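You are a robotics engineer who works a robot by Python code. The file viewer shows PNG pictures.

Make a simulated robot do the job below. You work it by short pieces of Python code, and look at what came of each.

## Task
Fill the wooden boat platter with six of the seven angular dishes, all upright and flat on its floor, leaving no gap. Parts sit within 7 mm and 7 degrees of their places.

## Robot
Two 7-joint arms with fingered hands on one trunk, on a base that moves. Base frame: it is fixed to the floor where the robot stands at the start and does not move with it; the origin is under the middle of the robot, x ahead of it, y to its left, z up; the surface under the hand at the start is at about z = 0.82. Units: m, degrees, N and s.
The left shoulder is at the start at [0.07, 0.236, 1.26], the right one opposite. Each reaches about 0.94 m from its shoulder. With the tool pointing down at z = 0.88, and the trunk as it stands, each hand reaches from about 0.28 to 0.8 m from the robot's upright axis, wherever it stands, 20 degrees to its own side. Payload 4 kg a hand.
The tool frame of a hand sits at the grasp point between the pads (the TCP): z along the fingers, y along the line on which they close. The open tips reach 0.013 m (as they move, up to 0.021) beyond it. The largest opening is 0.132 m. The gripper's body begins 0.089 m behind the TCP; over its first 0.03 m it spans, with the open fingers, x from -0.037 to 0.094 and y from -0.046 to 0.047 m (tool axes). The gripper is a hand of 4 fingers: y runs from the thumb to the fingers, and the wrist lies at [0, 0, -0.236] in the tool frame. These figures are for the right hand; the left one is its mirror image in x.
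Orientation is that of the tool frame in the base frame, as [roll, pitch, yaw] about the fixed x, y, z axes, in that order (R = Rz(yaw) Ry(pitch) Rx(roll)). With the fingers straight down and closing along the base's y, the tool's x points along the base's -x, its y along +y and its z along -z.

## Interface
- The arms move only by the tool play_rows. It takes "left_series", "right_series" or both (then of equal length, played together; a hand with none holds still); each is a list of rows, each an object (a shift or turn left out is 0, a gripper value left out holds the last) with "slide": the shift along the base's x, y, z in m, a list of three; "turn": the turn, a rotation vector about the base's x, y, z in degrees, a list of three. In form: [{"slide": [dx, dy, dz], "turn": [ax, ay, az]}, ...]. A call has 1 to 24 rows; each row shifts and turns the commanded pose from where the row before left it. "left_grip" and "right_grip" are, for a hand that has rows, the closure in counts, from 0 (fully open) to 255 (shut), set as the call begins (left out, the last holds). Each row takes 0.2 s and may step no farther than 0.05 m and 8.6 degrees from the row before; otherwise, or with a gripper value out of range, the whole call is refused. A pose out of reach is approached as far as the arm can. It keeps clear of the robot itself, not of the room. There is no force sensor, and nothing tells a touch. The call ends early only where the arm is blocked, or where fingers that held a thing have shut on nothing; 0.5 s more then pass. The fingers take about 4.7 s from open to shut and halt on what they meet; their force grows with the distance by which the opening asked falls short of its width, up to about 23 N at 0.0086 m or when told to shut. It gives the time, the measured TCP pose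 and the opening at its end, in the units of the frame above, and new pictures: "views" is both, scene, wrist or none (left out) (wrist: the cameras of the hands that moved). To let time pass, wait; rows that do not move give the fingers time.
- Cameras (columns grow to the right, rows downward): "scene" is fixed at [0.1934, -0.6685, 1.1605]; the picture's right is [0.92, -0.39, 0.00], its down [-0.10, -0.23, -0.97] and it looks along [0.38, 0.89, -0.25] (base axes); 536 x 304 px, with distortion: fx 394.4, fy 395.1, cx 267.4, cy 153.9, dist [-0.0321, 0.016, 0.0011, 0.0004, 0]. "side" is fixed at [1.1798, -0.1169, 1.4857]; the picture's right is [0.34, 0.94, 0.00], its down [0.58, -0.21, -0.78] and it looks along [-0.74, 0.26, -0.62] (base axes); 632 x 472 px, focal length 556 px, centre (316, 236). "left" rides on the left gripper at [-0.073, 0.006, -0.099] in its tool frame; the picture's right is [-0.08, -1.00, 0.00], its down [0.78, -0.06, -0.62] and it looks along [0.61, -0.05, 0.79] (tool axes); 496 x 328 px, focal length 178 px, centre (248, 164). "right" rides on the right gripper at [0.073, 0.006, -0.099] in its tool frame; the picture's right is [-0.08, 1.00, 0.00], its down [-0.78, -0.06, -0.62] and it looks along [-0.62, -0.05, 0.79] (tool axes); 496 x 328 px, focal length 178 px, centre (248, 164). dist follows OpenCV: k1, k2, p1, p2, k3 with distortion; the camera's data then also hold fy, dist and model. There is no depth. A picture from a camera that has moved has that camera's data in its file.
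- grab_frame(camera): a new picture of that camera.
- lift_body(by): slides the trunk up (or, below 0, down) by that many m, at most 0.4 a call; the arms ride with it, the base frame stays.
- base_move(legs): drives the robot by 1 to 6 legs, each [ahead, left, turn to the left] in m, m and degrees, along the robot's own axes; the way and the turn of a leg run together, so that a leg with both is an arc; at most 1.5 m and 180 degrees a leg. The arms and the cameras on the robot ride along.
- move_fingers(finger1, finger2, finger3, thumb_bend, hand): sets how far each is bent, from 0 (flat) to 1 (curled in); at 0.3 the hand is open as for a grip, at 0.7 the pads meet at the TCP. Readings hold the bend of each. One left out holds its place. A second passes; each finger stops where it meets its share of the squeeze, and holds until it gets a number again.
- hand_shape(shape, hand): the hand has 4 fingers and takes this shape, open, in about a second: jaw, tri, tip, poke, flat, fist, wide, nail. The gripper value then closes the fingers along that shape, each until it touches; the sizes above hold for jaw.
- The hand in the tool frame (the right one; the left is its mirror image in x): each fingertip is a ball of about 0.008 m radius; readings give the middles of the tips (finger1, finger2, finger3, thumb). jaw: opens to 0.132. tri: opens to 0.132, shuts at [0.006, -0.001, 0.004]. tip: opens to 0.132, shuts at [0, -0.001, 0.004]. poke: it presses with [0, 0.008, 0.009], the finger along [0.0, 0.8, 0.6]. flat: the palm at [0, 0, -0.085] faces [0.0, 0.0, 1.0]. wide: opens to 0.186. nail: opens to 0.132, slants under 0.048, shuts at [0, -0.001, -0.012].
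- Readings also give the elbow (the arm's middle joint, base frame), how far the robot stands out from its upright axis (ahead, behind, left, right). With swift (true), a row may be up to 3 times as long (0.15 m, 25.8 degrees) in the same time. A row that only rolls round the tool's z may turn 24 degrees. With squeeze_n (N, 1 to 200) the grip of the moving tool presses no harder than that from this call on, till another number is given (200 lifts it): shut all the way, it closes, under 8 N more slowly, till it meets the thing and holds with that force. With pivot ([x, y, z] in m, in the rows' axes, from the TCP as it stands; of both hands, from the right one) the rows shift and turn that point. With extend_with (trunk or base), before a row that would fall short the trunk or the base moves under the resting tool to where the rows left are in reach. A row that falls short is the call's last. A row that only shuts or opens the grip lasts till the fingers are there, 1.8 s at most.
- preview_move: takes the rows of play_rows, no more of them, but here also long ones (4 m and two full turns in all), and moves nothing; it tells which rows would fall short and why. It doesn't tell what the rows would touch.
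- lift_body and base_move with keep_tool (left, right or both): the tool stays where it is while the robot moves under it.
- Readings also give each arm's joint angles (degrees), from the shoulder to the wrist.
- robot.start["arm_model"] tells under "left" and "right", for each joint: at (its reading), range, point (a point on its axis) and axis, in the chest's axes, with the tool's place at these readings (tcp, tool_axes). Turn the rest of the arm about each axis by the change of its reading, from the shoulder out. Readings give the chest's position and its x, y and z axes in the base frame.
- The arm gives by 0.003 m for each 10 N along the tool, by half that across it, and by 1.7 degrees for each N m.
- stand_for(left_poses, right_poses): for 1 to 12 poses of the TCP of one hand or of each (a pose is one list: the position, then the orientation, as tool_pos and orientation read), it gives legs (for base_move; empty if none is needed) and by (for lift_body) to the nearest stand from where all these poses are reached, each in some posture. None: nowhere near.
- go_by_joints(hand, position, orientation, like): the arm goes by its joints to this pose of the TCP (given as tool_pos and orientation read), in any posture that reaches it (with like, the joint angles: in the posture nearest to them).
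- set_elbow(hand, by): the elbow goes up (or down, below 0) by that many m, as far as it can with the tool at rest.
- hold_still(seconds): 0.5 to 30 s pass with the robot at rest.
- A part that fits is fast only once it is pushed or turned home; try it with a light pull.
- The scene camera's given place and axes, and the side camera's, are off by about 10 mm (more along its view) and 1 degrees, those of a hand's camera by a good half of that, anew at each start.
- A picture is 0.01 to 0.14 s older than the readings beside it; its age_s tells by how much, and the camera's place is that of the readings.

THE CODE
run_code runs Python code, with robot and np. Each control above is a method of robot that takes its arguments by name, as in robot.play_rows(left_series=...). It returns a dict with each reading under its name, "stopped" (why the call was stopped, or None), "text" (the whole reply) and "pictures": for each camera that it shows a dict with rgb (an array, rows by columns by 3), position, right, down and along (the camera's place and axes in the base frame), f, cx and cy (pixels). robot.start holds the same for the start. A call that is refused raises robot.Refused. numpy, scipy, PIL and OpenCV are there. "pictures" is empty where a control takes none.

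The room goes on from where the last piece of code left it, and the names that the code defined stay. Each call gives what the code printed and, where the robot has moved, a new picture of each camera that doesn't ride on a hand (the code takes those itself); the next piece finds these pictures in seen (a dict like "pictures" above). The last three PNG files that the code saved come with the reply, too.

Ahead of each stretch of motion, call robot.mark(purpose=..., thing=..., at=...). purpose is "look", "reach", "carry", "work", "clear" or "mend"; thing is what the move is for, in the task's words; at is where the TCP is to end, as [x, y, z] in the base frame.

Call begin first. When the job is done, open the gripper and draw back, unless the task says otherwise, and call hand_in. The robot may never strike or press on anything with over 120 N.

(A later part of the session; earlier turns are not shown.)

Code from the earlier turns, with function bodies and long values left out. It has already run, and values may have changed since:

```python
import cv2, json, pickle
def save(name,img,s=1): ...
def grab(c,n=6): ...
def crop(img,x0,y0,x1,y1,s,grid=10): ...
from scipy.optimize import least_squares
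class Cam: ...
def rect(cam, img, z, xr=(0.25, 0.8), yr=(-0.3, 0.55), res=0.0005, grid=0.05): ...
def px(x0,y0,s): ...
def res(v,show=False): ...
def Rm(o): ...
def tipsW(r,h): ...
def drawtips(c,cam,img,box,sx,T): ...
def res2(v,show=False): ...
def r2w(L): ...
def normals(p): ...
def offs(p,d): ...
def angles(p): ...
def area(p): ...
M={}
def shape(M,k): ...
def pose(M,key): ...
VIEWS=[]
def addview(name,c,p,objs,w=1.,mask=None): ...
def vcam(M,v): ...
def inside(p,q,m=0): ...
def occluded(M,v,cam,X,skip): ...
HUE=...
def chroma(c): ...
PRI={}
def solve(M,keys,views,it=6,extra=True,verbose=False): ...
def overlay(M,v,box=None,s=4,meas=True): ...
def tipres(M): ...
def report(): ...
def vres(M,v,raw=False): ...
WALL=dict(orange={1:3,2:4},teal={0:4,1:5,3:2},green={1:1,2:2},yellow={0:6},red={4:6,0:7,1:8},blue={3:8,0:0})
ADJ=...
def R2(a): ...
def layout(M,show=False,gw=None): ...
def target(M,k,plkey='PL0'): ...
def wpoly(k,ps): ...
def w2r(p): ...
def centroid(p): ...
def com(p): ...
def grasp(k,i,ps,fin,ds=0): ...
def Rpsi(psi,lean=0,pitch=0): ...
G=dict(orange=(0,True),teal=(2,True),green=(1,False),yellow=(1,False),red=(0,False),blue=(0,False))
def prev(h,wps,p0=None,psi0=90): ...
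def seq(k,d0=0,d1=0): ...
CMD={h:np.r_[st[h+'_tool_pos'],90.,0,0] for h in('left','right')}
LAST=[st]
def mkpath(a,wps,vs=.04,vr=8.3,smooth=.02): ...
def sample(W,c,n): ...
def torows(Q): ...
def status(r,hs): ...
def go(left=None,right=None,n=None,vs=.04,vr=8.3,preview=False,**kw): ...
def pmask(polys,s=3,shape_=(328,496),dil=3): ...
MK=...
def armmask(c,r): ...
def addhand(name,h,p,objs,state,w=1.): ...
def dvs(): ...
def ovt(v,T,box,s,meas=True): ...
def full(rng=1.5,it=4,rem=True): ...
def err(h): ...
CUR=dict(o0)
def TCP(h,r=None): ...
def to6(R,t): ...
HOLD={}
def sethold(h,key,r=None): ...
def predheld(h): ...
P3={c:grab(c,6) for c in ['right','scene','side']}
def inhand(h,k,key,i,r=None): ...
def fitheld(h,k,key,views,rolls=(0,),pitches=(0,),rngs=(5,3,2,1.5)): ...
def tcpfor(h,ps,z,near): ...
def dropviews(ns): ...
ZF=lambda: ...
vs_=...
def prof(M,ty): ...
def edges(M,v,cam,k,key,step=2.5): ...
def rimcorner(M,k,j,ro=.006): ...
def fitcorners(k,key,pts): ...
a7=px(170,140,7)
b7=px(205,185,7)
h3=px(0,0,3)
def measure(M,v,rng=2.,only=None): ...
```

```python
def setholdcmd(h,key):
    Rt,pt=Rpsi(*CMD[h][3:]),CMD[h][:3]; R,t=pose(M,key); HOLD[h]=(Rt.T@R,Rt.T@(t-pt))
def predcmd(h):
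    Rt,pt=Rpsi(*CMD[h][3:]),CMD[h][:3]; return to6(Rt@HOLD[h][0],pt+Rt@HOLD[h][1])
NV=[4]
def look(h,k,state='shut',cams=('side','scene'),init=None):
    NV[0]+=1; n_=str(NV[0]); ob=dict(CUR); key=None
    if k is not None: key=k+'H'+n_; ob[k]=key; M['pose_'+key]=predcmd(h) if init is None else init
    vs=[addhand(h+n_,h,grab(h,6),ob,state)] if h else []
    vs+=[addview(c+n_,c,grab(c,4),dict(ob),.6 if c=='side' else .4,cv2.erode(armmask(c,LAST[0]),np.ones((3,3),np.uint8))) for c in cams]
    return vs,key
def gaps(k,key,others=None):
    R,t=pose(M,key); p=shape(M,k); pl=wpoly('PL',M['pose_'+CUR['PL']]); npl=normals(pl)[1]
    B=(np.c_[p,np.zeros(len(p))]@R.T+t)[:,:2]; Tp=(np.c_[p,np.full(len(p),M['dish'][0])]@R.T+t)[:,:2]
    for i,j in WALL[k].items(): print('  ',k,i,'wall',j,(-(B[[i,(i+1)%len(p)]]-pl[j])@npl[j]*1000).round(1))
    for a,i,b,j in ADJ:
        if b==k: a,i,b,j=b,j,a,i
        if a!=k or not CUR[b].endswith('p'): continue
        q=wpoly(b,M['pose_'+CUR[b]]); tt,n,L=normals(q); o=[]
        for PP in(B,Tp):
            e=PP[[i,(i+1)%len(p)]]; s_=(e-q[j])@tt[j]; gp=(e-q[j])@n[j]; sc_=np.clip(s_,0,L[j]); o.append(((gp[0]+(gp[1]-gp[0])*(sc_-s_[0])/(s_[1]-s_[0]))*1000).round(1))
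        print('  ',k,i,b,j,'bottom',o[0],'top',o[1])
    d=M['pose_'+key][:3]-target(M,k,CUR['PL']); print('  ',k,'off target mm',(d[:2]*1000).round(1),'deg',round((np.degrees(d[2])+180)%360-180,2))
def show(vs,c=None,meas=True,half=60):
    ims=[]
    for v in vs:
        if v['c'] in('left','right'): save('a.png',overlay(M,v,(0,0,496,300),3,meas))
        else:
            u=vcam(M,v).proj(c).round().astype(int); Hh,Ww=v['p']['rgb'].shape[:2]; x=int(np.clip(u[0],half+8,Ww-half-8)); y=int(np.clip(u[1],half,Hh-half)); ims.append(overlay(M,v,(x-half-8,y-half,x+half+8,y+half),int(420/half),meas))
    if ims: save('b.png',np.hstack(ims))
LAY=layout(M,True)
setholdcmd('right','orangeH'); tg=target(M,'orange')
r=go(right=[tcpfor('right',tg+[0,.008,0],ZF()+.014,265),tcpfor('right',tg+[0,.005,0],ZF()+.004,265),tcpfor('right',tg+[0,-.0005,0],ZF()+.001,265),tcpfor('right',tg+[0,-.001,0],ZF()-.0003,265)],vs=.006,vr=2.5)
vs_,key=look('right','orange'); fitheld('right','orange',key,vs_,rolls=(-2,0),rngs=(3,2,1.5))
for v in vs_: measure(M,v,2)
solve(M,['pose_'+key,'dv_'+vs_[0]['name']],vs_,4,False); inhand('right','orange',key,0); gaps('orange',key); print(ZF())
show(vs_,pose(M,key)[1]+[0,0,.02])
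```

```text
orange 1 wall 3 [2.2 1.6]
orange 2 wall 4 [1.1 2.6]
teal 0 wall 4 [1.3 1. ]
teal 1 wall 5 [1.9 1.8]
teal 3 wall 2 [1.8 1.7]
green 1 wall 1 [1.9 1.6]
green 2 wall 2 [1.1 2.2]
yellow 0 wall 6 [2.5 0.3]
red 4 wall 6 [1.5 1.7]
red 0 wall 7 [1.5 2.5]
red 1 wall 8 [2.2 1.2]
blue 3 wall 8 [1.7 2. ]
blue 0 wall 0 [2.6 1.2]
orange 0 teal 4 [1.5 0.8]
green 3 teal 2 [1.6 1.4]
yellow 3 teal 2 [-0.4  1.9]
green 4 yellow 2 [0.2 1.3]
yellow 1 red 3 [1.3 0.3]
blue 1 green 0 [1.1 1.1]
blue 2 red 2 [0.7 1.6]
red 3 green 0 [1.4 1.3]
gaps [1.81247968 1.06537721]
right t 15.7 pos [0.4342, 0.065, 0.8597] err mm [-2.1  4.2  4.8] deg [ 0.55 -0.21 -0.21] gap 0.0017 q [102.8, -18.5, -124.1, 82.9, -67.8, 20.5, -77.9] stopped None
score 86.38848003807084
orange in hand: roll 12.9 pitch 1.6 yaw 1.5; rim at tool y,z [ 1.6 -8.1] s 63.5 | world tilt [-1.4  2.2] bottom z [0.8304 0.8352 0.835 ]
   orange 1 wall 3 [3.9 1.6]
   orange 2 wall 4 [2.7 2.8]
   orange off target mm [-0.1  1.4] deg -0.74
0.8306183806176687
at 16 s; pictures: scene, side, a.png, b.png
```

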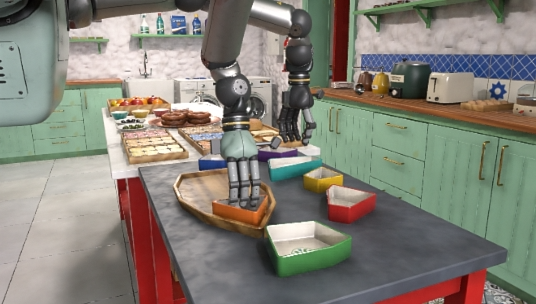

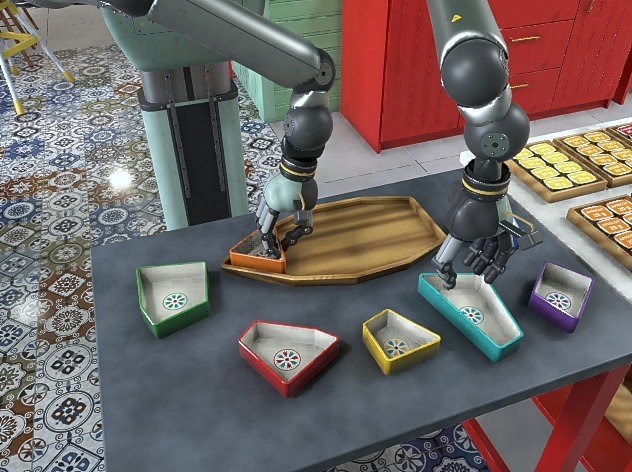

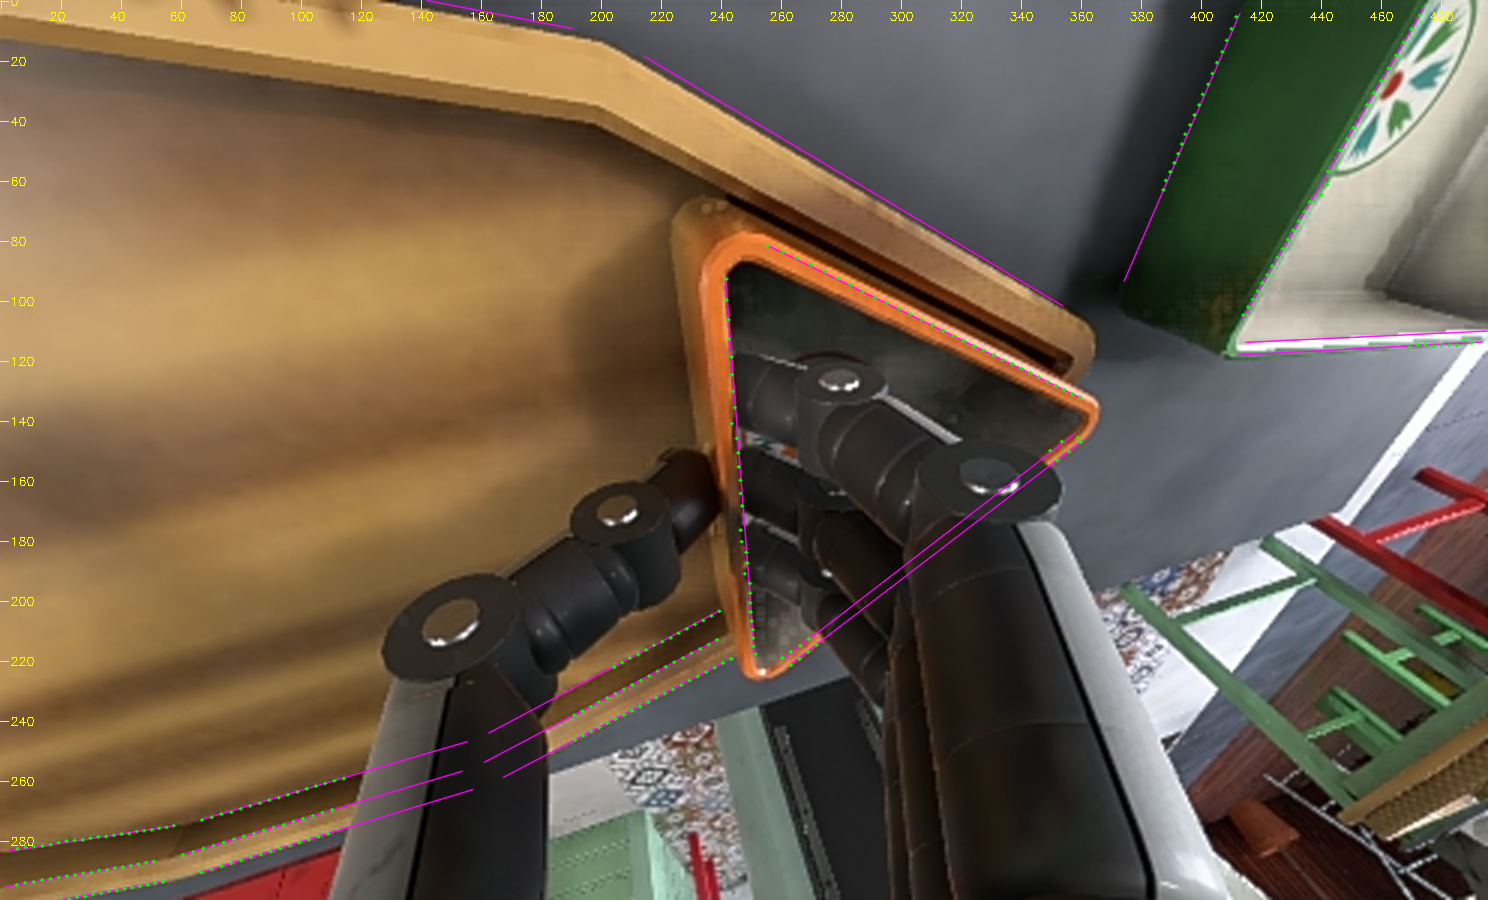

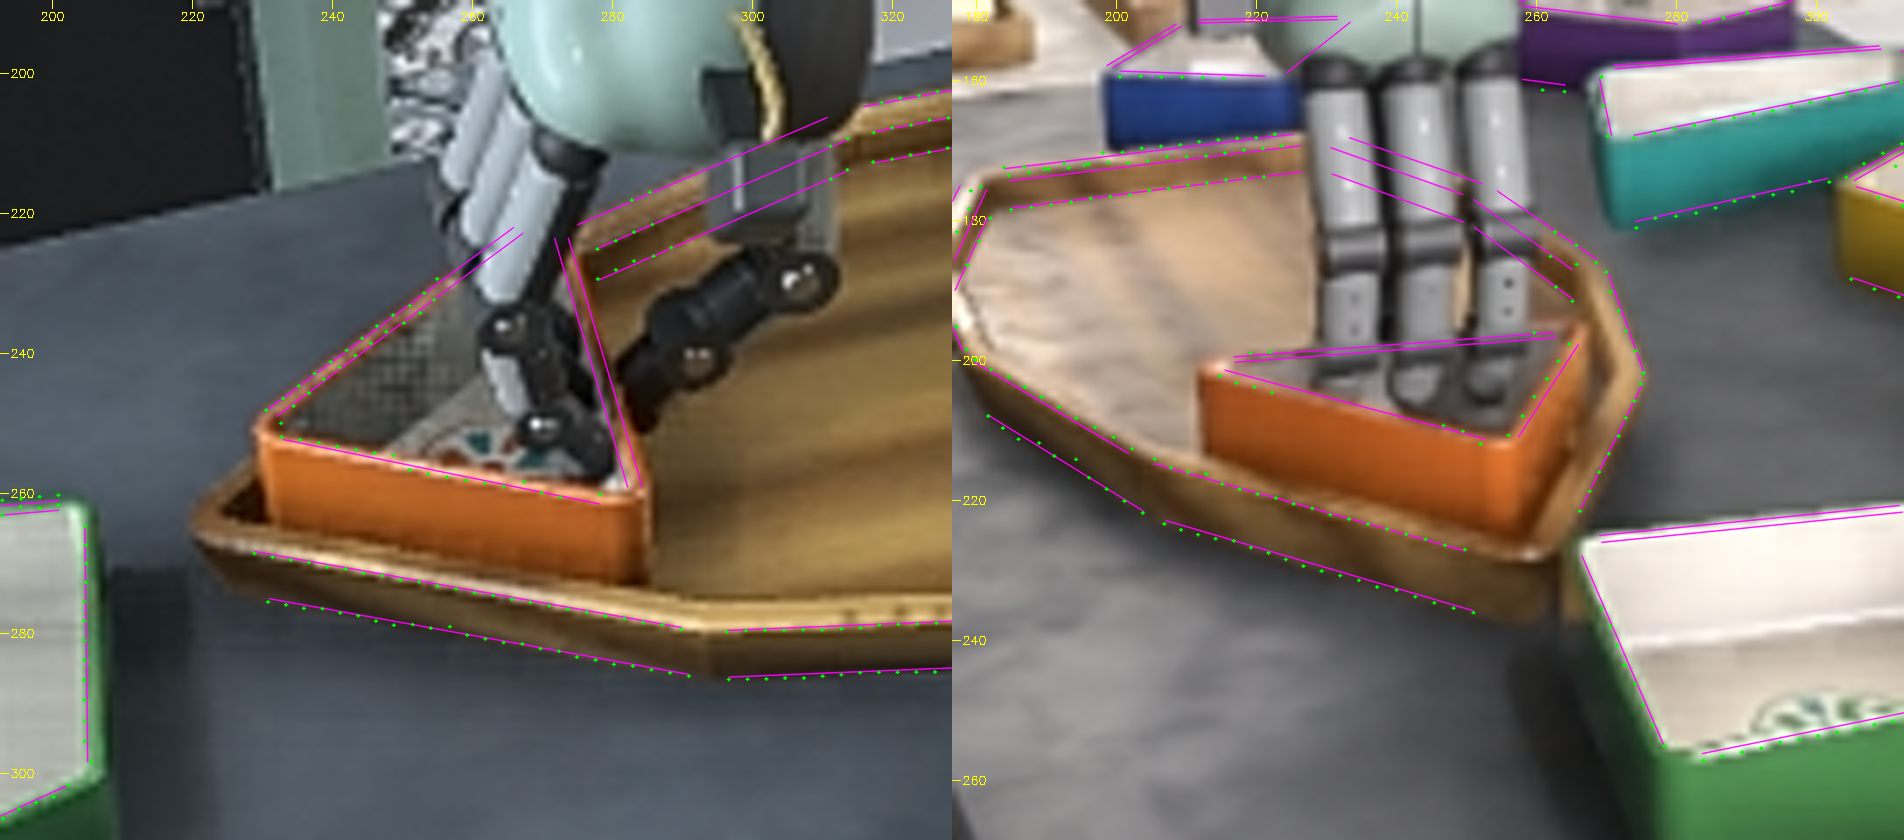

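```python
pp=vs_[0]['p']; Rt,pt=TCP('right'); print('cam in tool',Rt.T@(pp['position']-pt), LAST[0]['right_fingertips'],LAST[0]['chest position'])
pp=VIEWS[[v['name'] for v in VIEWS].index('right4')]; Rt,pt=TCP('right',pp['r']); print('cam in tool',Rt.T@(pp['p']['position']-pt),pp['r']['chest position'])
VV=lambda n:[v for v in VIEWS if v['name']==n][0]
def strip(v,A,B,nrm,half=.02,res=.0002):
    cam=vcam(M,v); s_=np.linspace(0,1,1200); o=np.arange(-half,half,res)
    W=np.array(A)+s_[None,:,None]*(np.array(B)-A)+o[:,None,None]*np.array(nrm); uv=cam.proj(W).astype(np.float32); uv[((W-cam.C)@cam.R[2])<0.01]=-10
    im=cv2.remap(v['p']['rgb'],uv[...,0],uv[...,1],cv2.INTER_CUBIC).copy()
    for x in range(0,1200,100): cv2.line(im,(x,len(o)//2),(x+15,len(o)//2),(255,255,0),1)
    cv2.putText(im,v['name']+str(cam.C.round(2)),(5,15),cv2.FONT_HERSHEY_SIMPLEX,.5,(255,255,0),1); return im
save('a.png',np.vstack([strip(VV(n),(.285,-.26,.8244),(.285,.56,.8244),(1,0,0)) for n in('side0','left0','scene0','right4','left1')]))
save('b.png',np.vstack([strip(VV(n),(.28,-.258,.8244),(.85,-.258,.8244),(0,1,0)) for n in('side0','left0','scene0','right0','right1','right4')]))
save('c.png',crop(P3['scene']['rgb'],370,185,450,235,14))
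```

```text
cam in tool [ 0.07330158  0.00507994 -0.09685227] [[0.0232, 0.0057, 0.0048], [-0.0004, 0.0055, 0.0048], [-0.0234, 0.0044, 0.0039], [-0.0001, -0.0115, 0.0018]] [0.0038, 0.0024, 1.2602]
cam in tool [ 0.07454265  0.00522527 -0.09687074] [0.0058, 0.0018, 1.2592]
at 16 s; pictures: a.png, b.png, c.png
```

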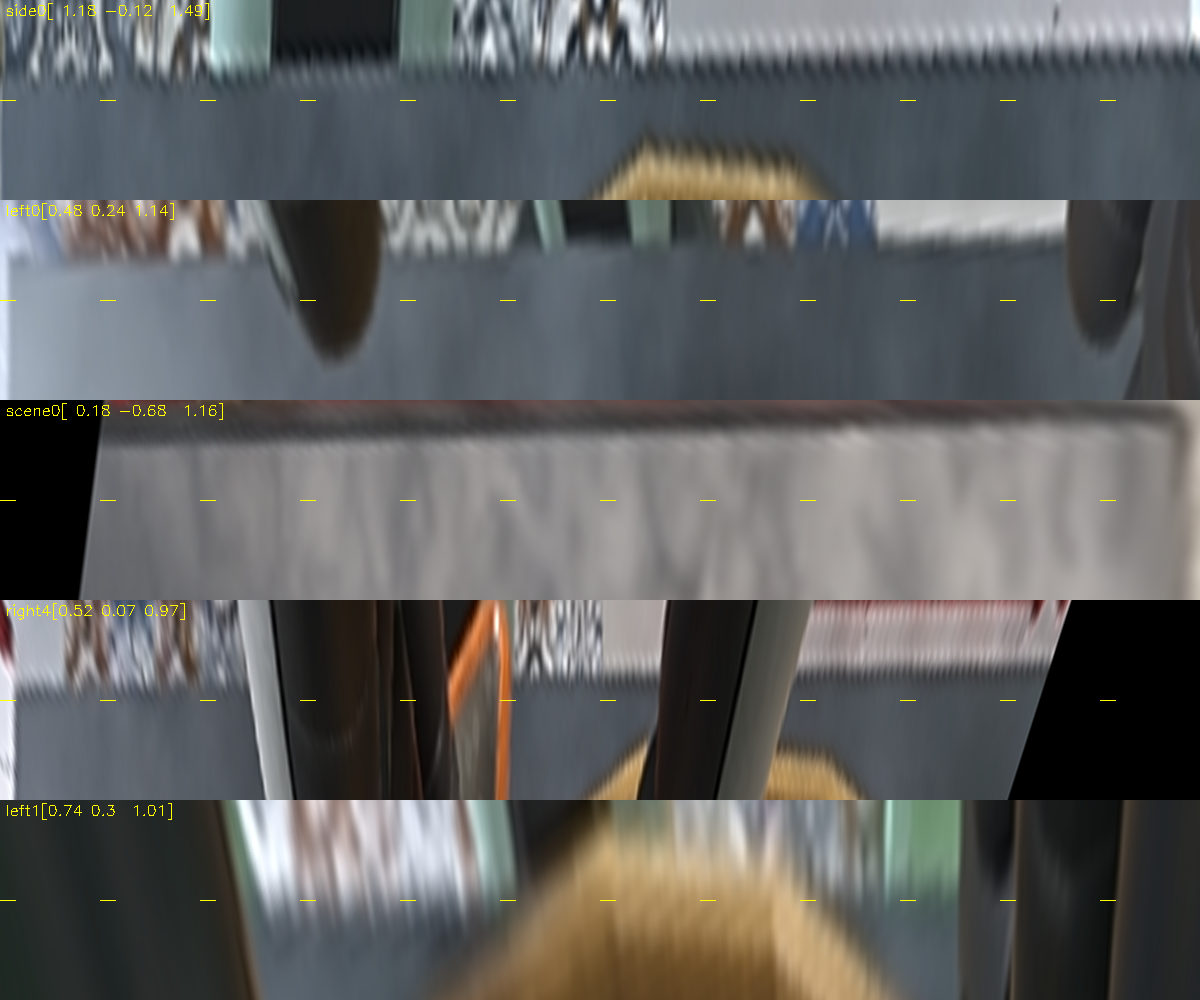

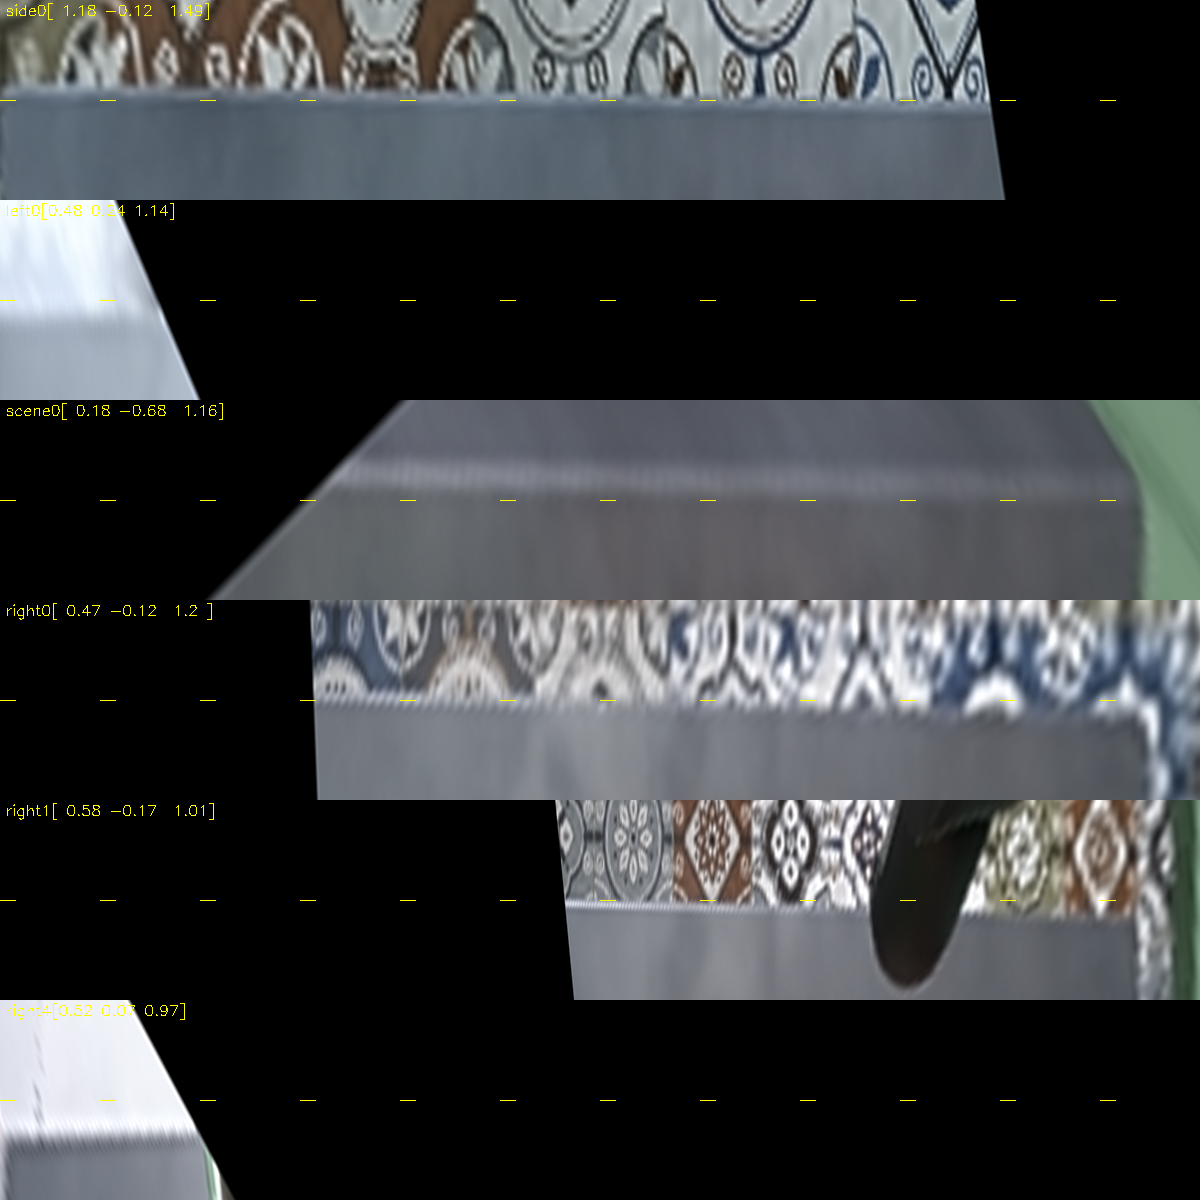

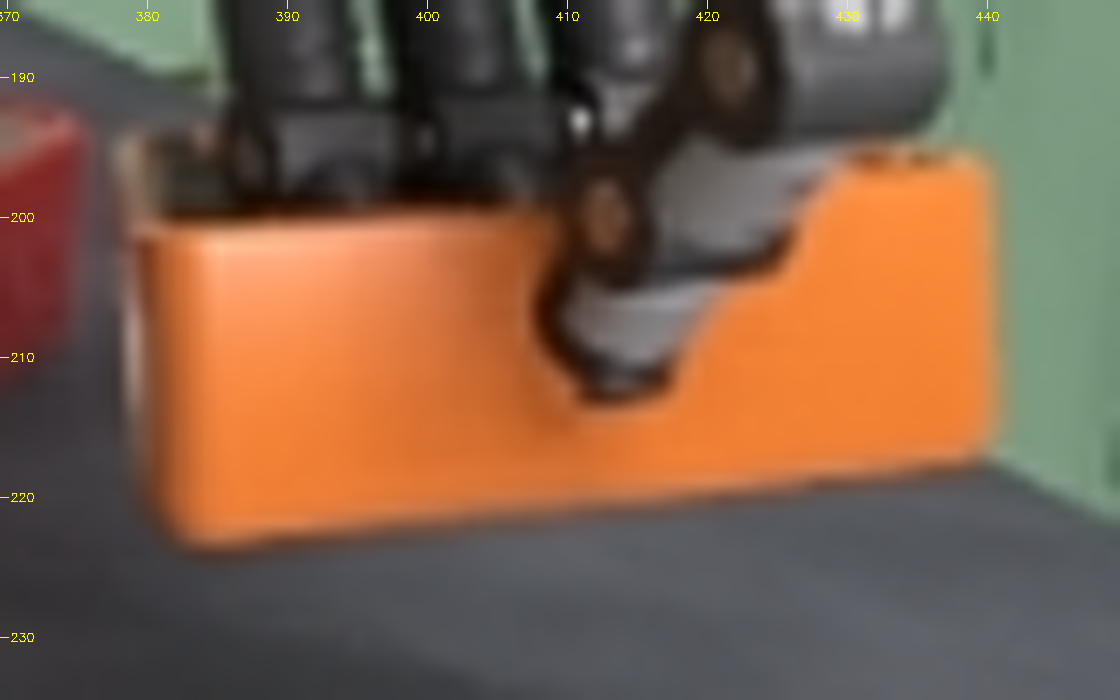

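```python
dz=M['zt'][0]-.820
M['zt'][0]=.820; PRI['zt']=(np.array([.820]),.00002)
M['dish']=np.r_[M['dish'],dz]; M['dish'][0]+=dz; PRI['dish']=(np.array([.040,.004,.001,.0015,.0,.0044]),np.array([.001,.001,.001,.0005,.0003,.003]))
M['plat']=np.r_[M['plat'],dz]; M['plat'][:2]+=dz; PRI['plat']=(M['plat'].copy(),.003)
for k in M:
    if k.startswith('pose_') and len(M[k])==6: M[k][3]-=dz
def prof(M,ty):
    H,T,e,rb,tp,hb=M['dish']; Hp,F,W,cw,ch,Wb,fl,hp=M['plat']
    return {'to':(-T/2,H-T/2,T/2),'ti':(-T/2,H-T/2,T/2),'tc':(-T,H-e,0),'bo':(-rb-tp,rb+hb,rb),
            'Pto':(W-.001,Hp-.001,.001),'Ptc':(W-.0003,Hp-.0003,0),'Pbo':(Wb,hp,0),'Pfl':(0,F,0),'Pch':(fl,Hp-ch,0)}[ty]
dropviews([v['name'] for v in vs_]); M.pop('pose_'+key)
HOLD['right']=(HOLD['right'][0],HOLD['right'][1]-HOLD['right'][0][:,2]*dz)
c_=CMD['right'].copy(); c_[2]+=.0048
r=go(right=[c_],n=2)
def fitall(h,k,key,vs,rolls=(0,),pitches=(0,),rngs=(2.5,1.5)):
    hv=[v for v in vs if v['c']==h]; st_=[o for o in vs[0]['objs'] if o!=k]
    for rng in(4,2):
        for v in hv: measure(M,v,rng,only=st_); solve(M,['dv_'+v['name']],[v],3,False)
    fitheld(h,k,key,vs,rolls,pitches,rngs)
    for v in vs: measure(M,v,1.5)
    solve(M,['pose_'+key]+['dv_'+v['name'] for v in hv],vs,4,False); inhand(h,k,key,G[k][0]); gaps(k,key)
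vs_,key=look('right','orange'); fitall('right','orange',key,vs_); print(ZF())
show(vs_,pose(M,key)[1]+[0,0,.02])
```

```text
right t 16.5 pos [0.4347, 0.0609, 0.8605] err mm [-1.6  0.1  0.8] deg [ 0.27  0.11 -0.11] gap 0.0017 q [103.0, -18.2, -123.9, 83.5, -68.1, 20.6, -77.8] stopped None
score 89.75533935128304
orange in hand: roll 14.9 pitch -0.8 yaw 1.6; rim at tool y,z [ 1.7 -9.4] s 60.6 | world tilt [0.2 0.1] bottom z [0.8303 0.8306 0.8302]
   orange 1 wall 3 [ 1.1 -0. ]
   orange 2 wall 4 [1.3 2.5]
   orange off target mm [-0.9 -1.2] deg -0.19
0.8306183806176687
at 17 s; pictures: scene, side, a.png, b.png
```

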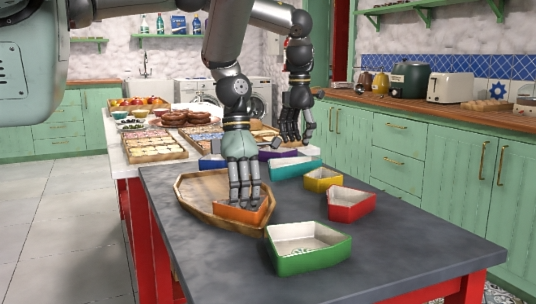

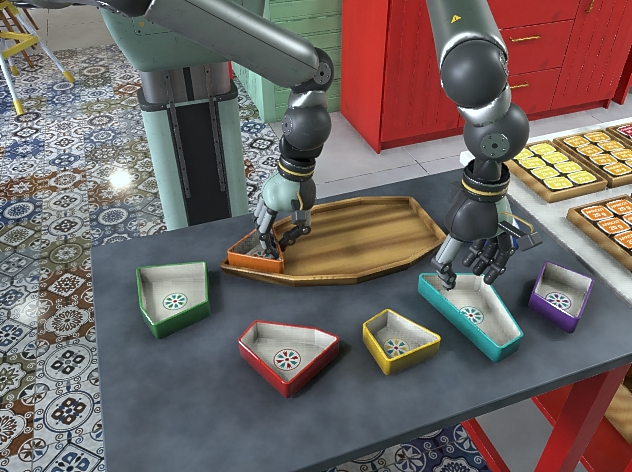

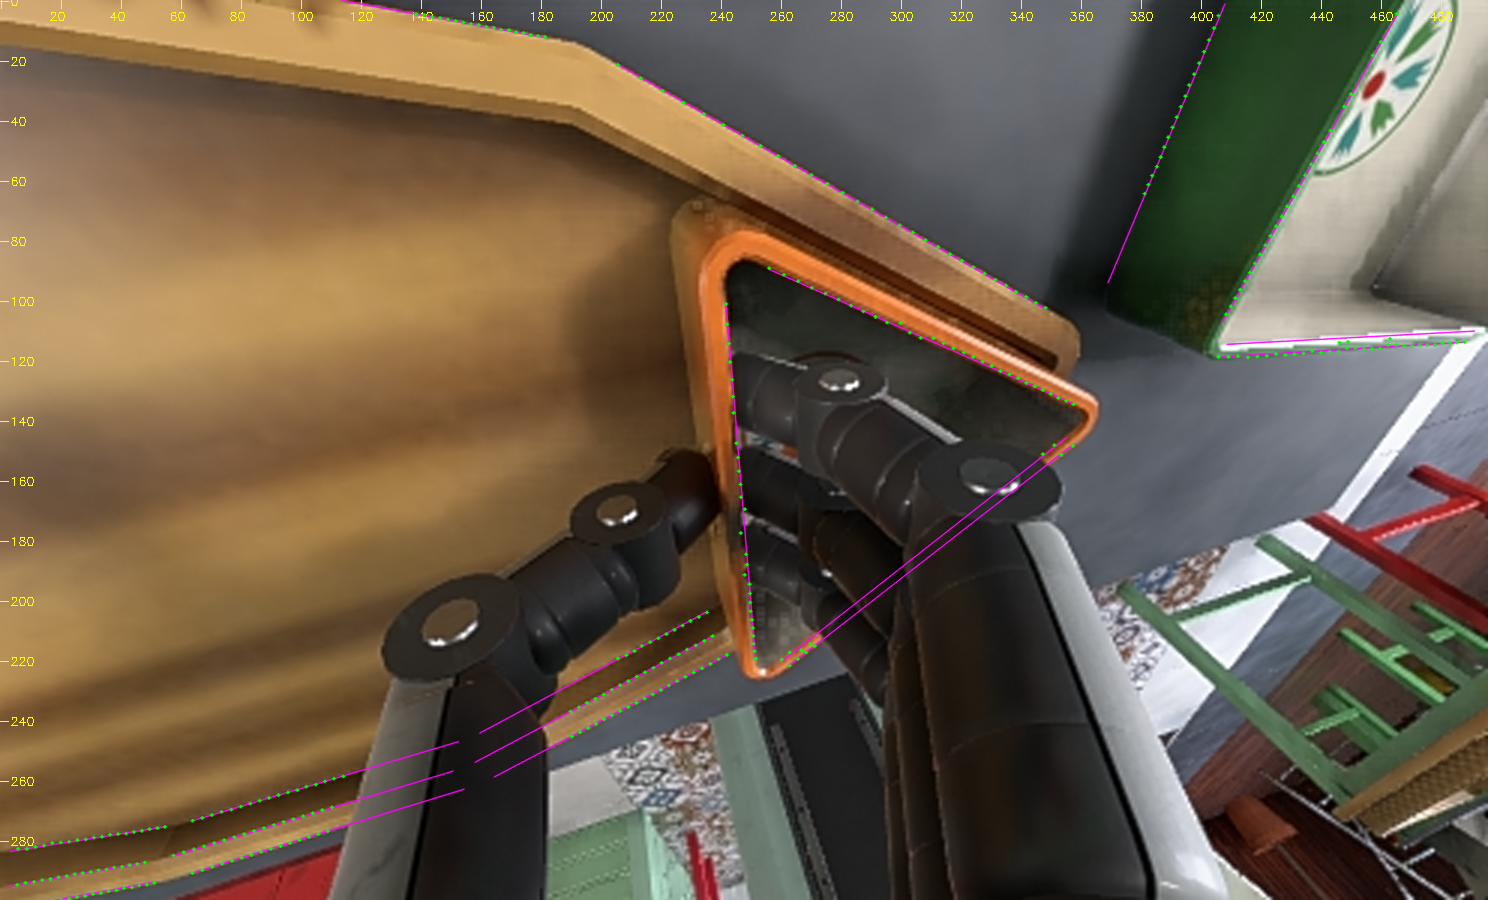

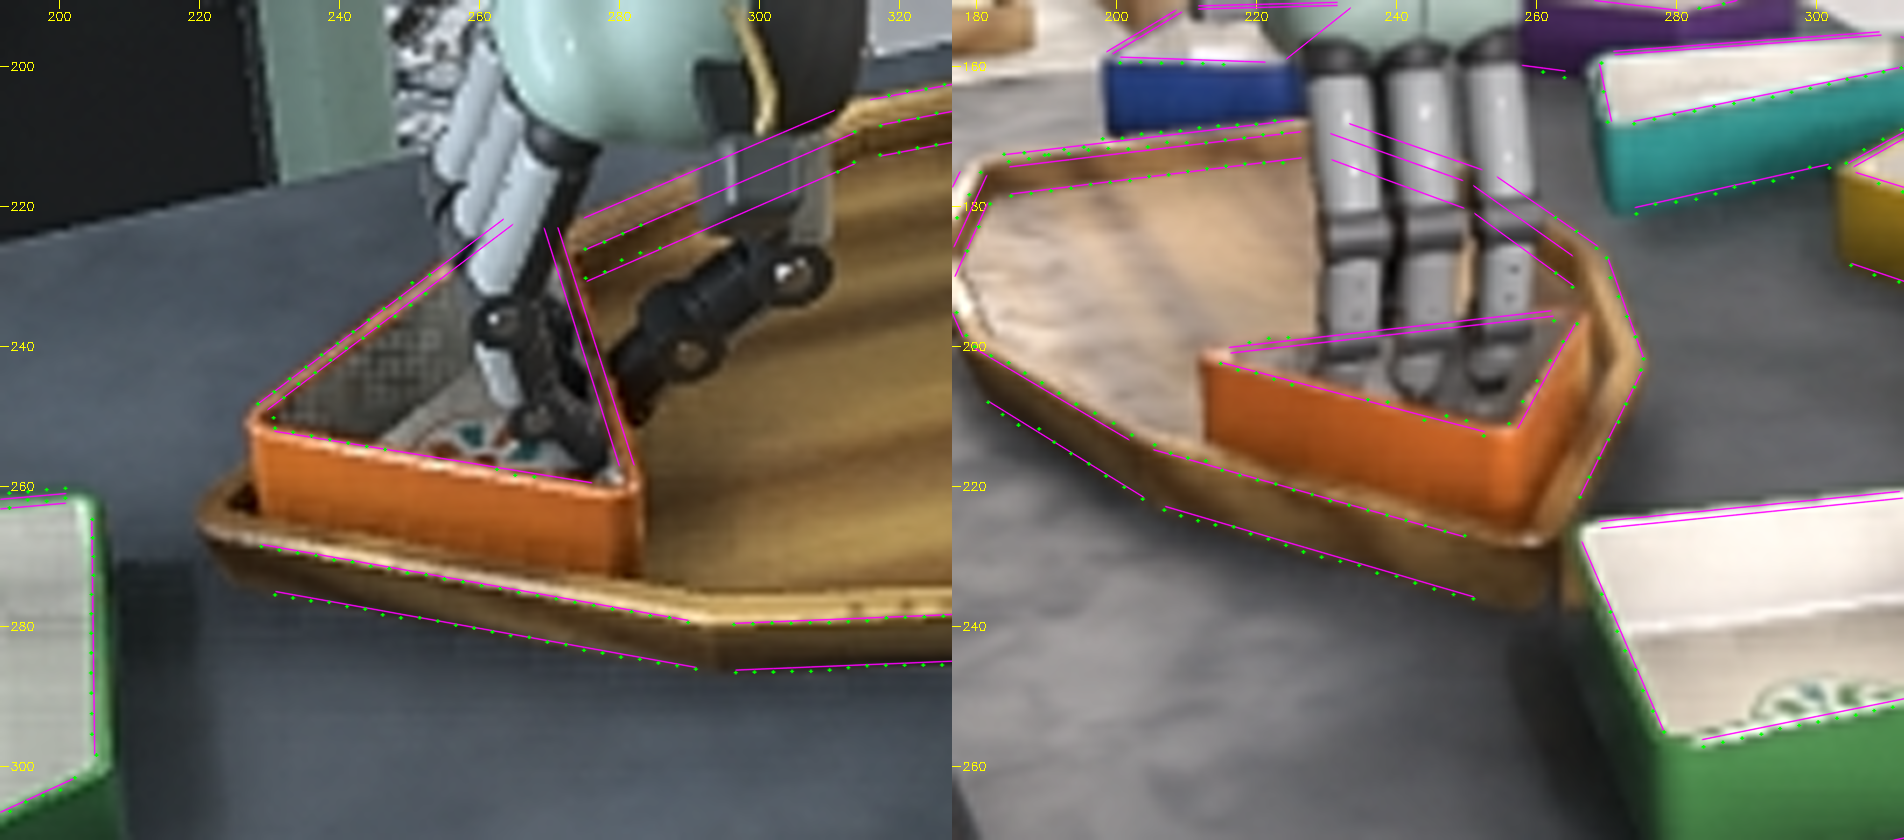

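```python
def placed(k,key):
    M['pose_'+k+'p']=M['pose_'+key][:3].copy(); CUR[k]=k+'p'
def graspcmd(h,k,lean,depth=.013,up=0,ds=0,near=None):
    i,fin=G[k]; g=grasp(k,i,M['pose_'+CUR[k]],fin,ds); psi=g[1]
    if near is not None: psi+=360*round((near-psi)/360)
    p=np.r_[g[0],M['zt'][0]+M['dish'][0]-depth+up]-Rpsi(psi,lean)@np.array([0,-.002,.0035]); return np.r_[p,psi,lean,0]
placed('orange',key)
c_=CMD['right'].copy(); u_=c_+[0,.002,.045,0,0,0]
robot.mark(purpose='clear',thing='orange dish',at=u_[:3].tolist())
r=go(right=[c_],n=1,right_grip=210)
r=go(right=[u_],vs=.02)
gg=graspcmd('right','green',0,up=.06,ds=-.001); gt=graspcmd('left','teal',-15); gt[:3]-=err('left')
robot.mark(purpose='reach',thing='teal dish (left hand) and green dish (right hand)',at=gt[:3].tolist())
r=go(right=[gg],left=[gt+[0,0,.035,0,0,0],gt],n=10,right_grip=195,left_grip=198)
vs_,_=look('right',None,'open'); vl,_=look('left',None,'open',cams=())
for rng in(4,2):
    for v in vs_+vl: measure(M,v,rng)
    solve(M,['pose_orangep','dv_'+vs_[0]['name'],'dv_'+vl[0]['name']],vs_+vl,3,False)
full(); report(); dvs(); LAY=layout(M); gaps('orange','orangep'); inhand('left','teal','teal0',2)
show(vs_,pose(M,'orangep')[1]+[0,0,.02]); save('c.png',overlay(M,vl[0],(0,0,496,300),3))
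```

```text
right t 18.0 pos [0.4347, 0.0611, 0.8604] err mm [-1.6  0.3  0.7] deg [ 0.16  0.02 -0.11] gap 0.0244 q [103.0, -18.3, -124.0, 83.3, -68.1, 20.7, -77.9] stopped None
right t 19.8 pos [0.434, 0.0615, 0.9056] err mm [-2.3 -1.3  0.9] deg [ 0.16  0.02 -0.11] gap 0.0235 q [108.0, -16.7, -120.0, 85.9, -70.9, 23.9, -77.9] stopped None
left t 23.0 pos [0.6816, 0.2825, 0.8506] err mm [-2.6  0.2  1.2] deg [-0.1  -0.02 -0.08] gap 0.0304 q [91.7, 5.2, -140.4, 37.5, -69.1, 29.5, -131.9] stopped None
right t 23.0 pos [0.4753, -0.1822, 0.9126] err mm [-1.4  2.   2.5] deg [-0.    0.    0.07] gap 0.0314 q [112.2, 34.1, -126.3, 114.7, -61.4, 7.0, -101.7] stopped None
cost 1428.223667045407
side [-7.  -1.  -8.7] [ 0.16  0.33 -0.29] [0.12 0.06]
scene [ -7.7  -0.2 -15.4] [ 0.04  0.07 -0.19] [0.15 0.37]
left [ 4.1 -0.4 19.6] [-0.33 -0.17 -0.44] [ 0.24 -0.03]
right [ 3.7 -1.1 -0.7] [-0.13  0.38 -0.52] [0.1  0.26]
zt [820.]
dish [39.6  3.7  1.3  1.8  0.5  4. ]
plat [23.8 10.4 10.2  4.   2.4  4.  -0.1  2.1]
purple [ 98.2  82.7 118.2  83.2] [ 84.1 110.1  72.4  93.4] [ 0.6981  0.4686 -0.0065]
teal [ 10.4 105.9 192.8  50.8 135.8] [120.7 161.4  58.2  88.7 111. ] [ 0.6741  0.3274 -0.0042]
yellow [ 52.9  79.7 102.9 102.8] [106.3 103.7  88.2  61.8] [ 0.6921  0.1713 -0.0033]
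red [ 95.6  45.9 113.4 117.1  43.5] [162.5 110.7 106.6  85.3  74.8] [ 0.6535  0.0136 -0.0065]
orange [131.8 125.1 110.5] [61.4 50.9 67.7] [ 0.6589 -0.1595 -0.0026]
blue [ 93.5  84.1 112.7  84.1] [110.   83.4  94.3  72.3] [ 0.4955  0.4651 -0.0022]
green [121.6 101.7  50.1  91.2  99.9] [ 92.6  78.8 160.1  93.1 115.4] [ 0.4874 -0.1366 -0.0056]
PL [ 96.4  98.7 105.3 129.2 129.2 105.3  98.7  96.4 135.2] [109.  163.4 161.1 162.2  68.7 162.2 161.1 163.4 109. ] [ 0.4345  0.3623 -0.0009]
dv_left0 [ 0.  -0.5 -0.1] [-0.09 -0.05 -0.02]
dv_left1 [-0.8  0.2  0.3] [ 0.03  0.09 -0.02]
dv_right0 [-0.3 -0.4  0.7] [ 0.11 -0.02  0.06]
dv_right1 [ 1.   0.6 -0.2] [-0.27  0.1   0.01]
dv_right4 [ 0.2  0.2 -1. ] [ 0.01  0.02 -0.02]
dv_right6 [ 0.5  0.3 -0.1] [ 0.08  0.03 -0.07]
dv_right7 [-1.  -0.5  0.2] [ 0.06 -0.06 -0.14]
dv_left8 [ 0.4  0.4 -0.2] [-0.01  0.02 -0.05]
   orange 1 wall 3 [1.3 0.9]
   orange 2 wall 4 [1.4 2.9]
   orange off target mm [-0.6 -0.5] deg 0.04
teal in hand: roll 14.9 pitch -0.0 yaw -0.1; rim at tool y,z [ 1.9 -8.8] s 98.7 | world tilt [] bottom z [0.82 0.82 0.82 0.82 0.82]
at 23 s; pictures: scene, side, a.png, b.png, c.png
```

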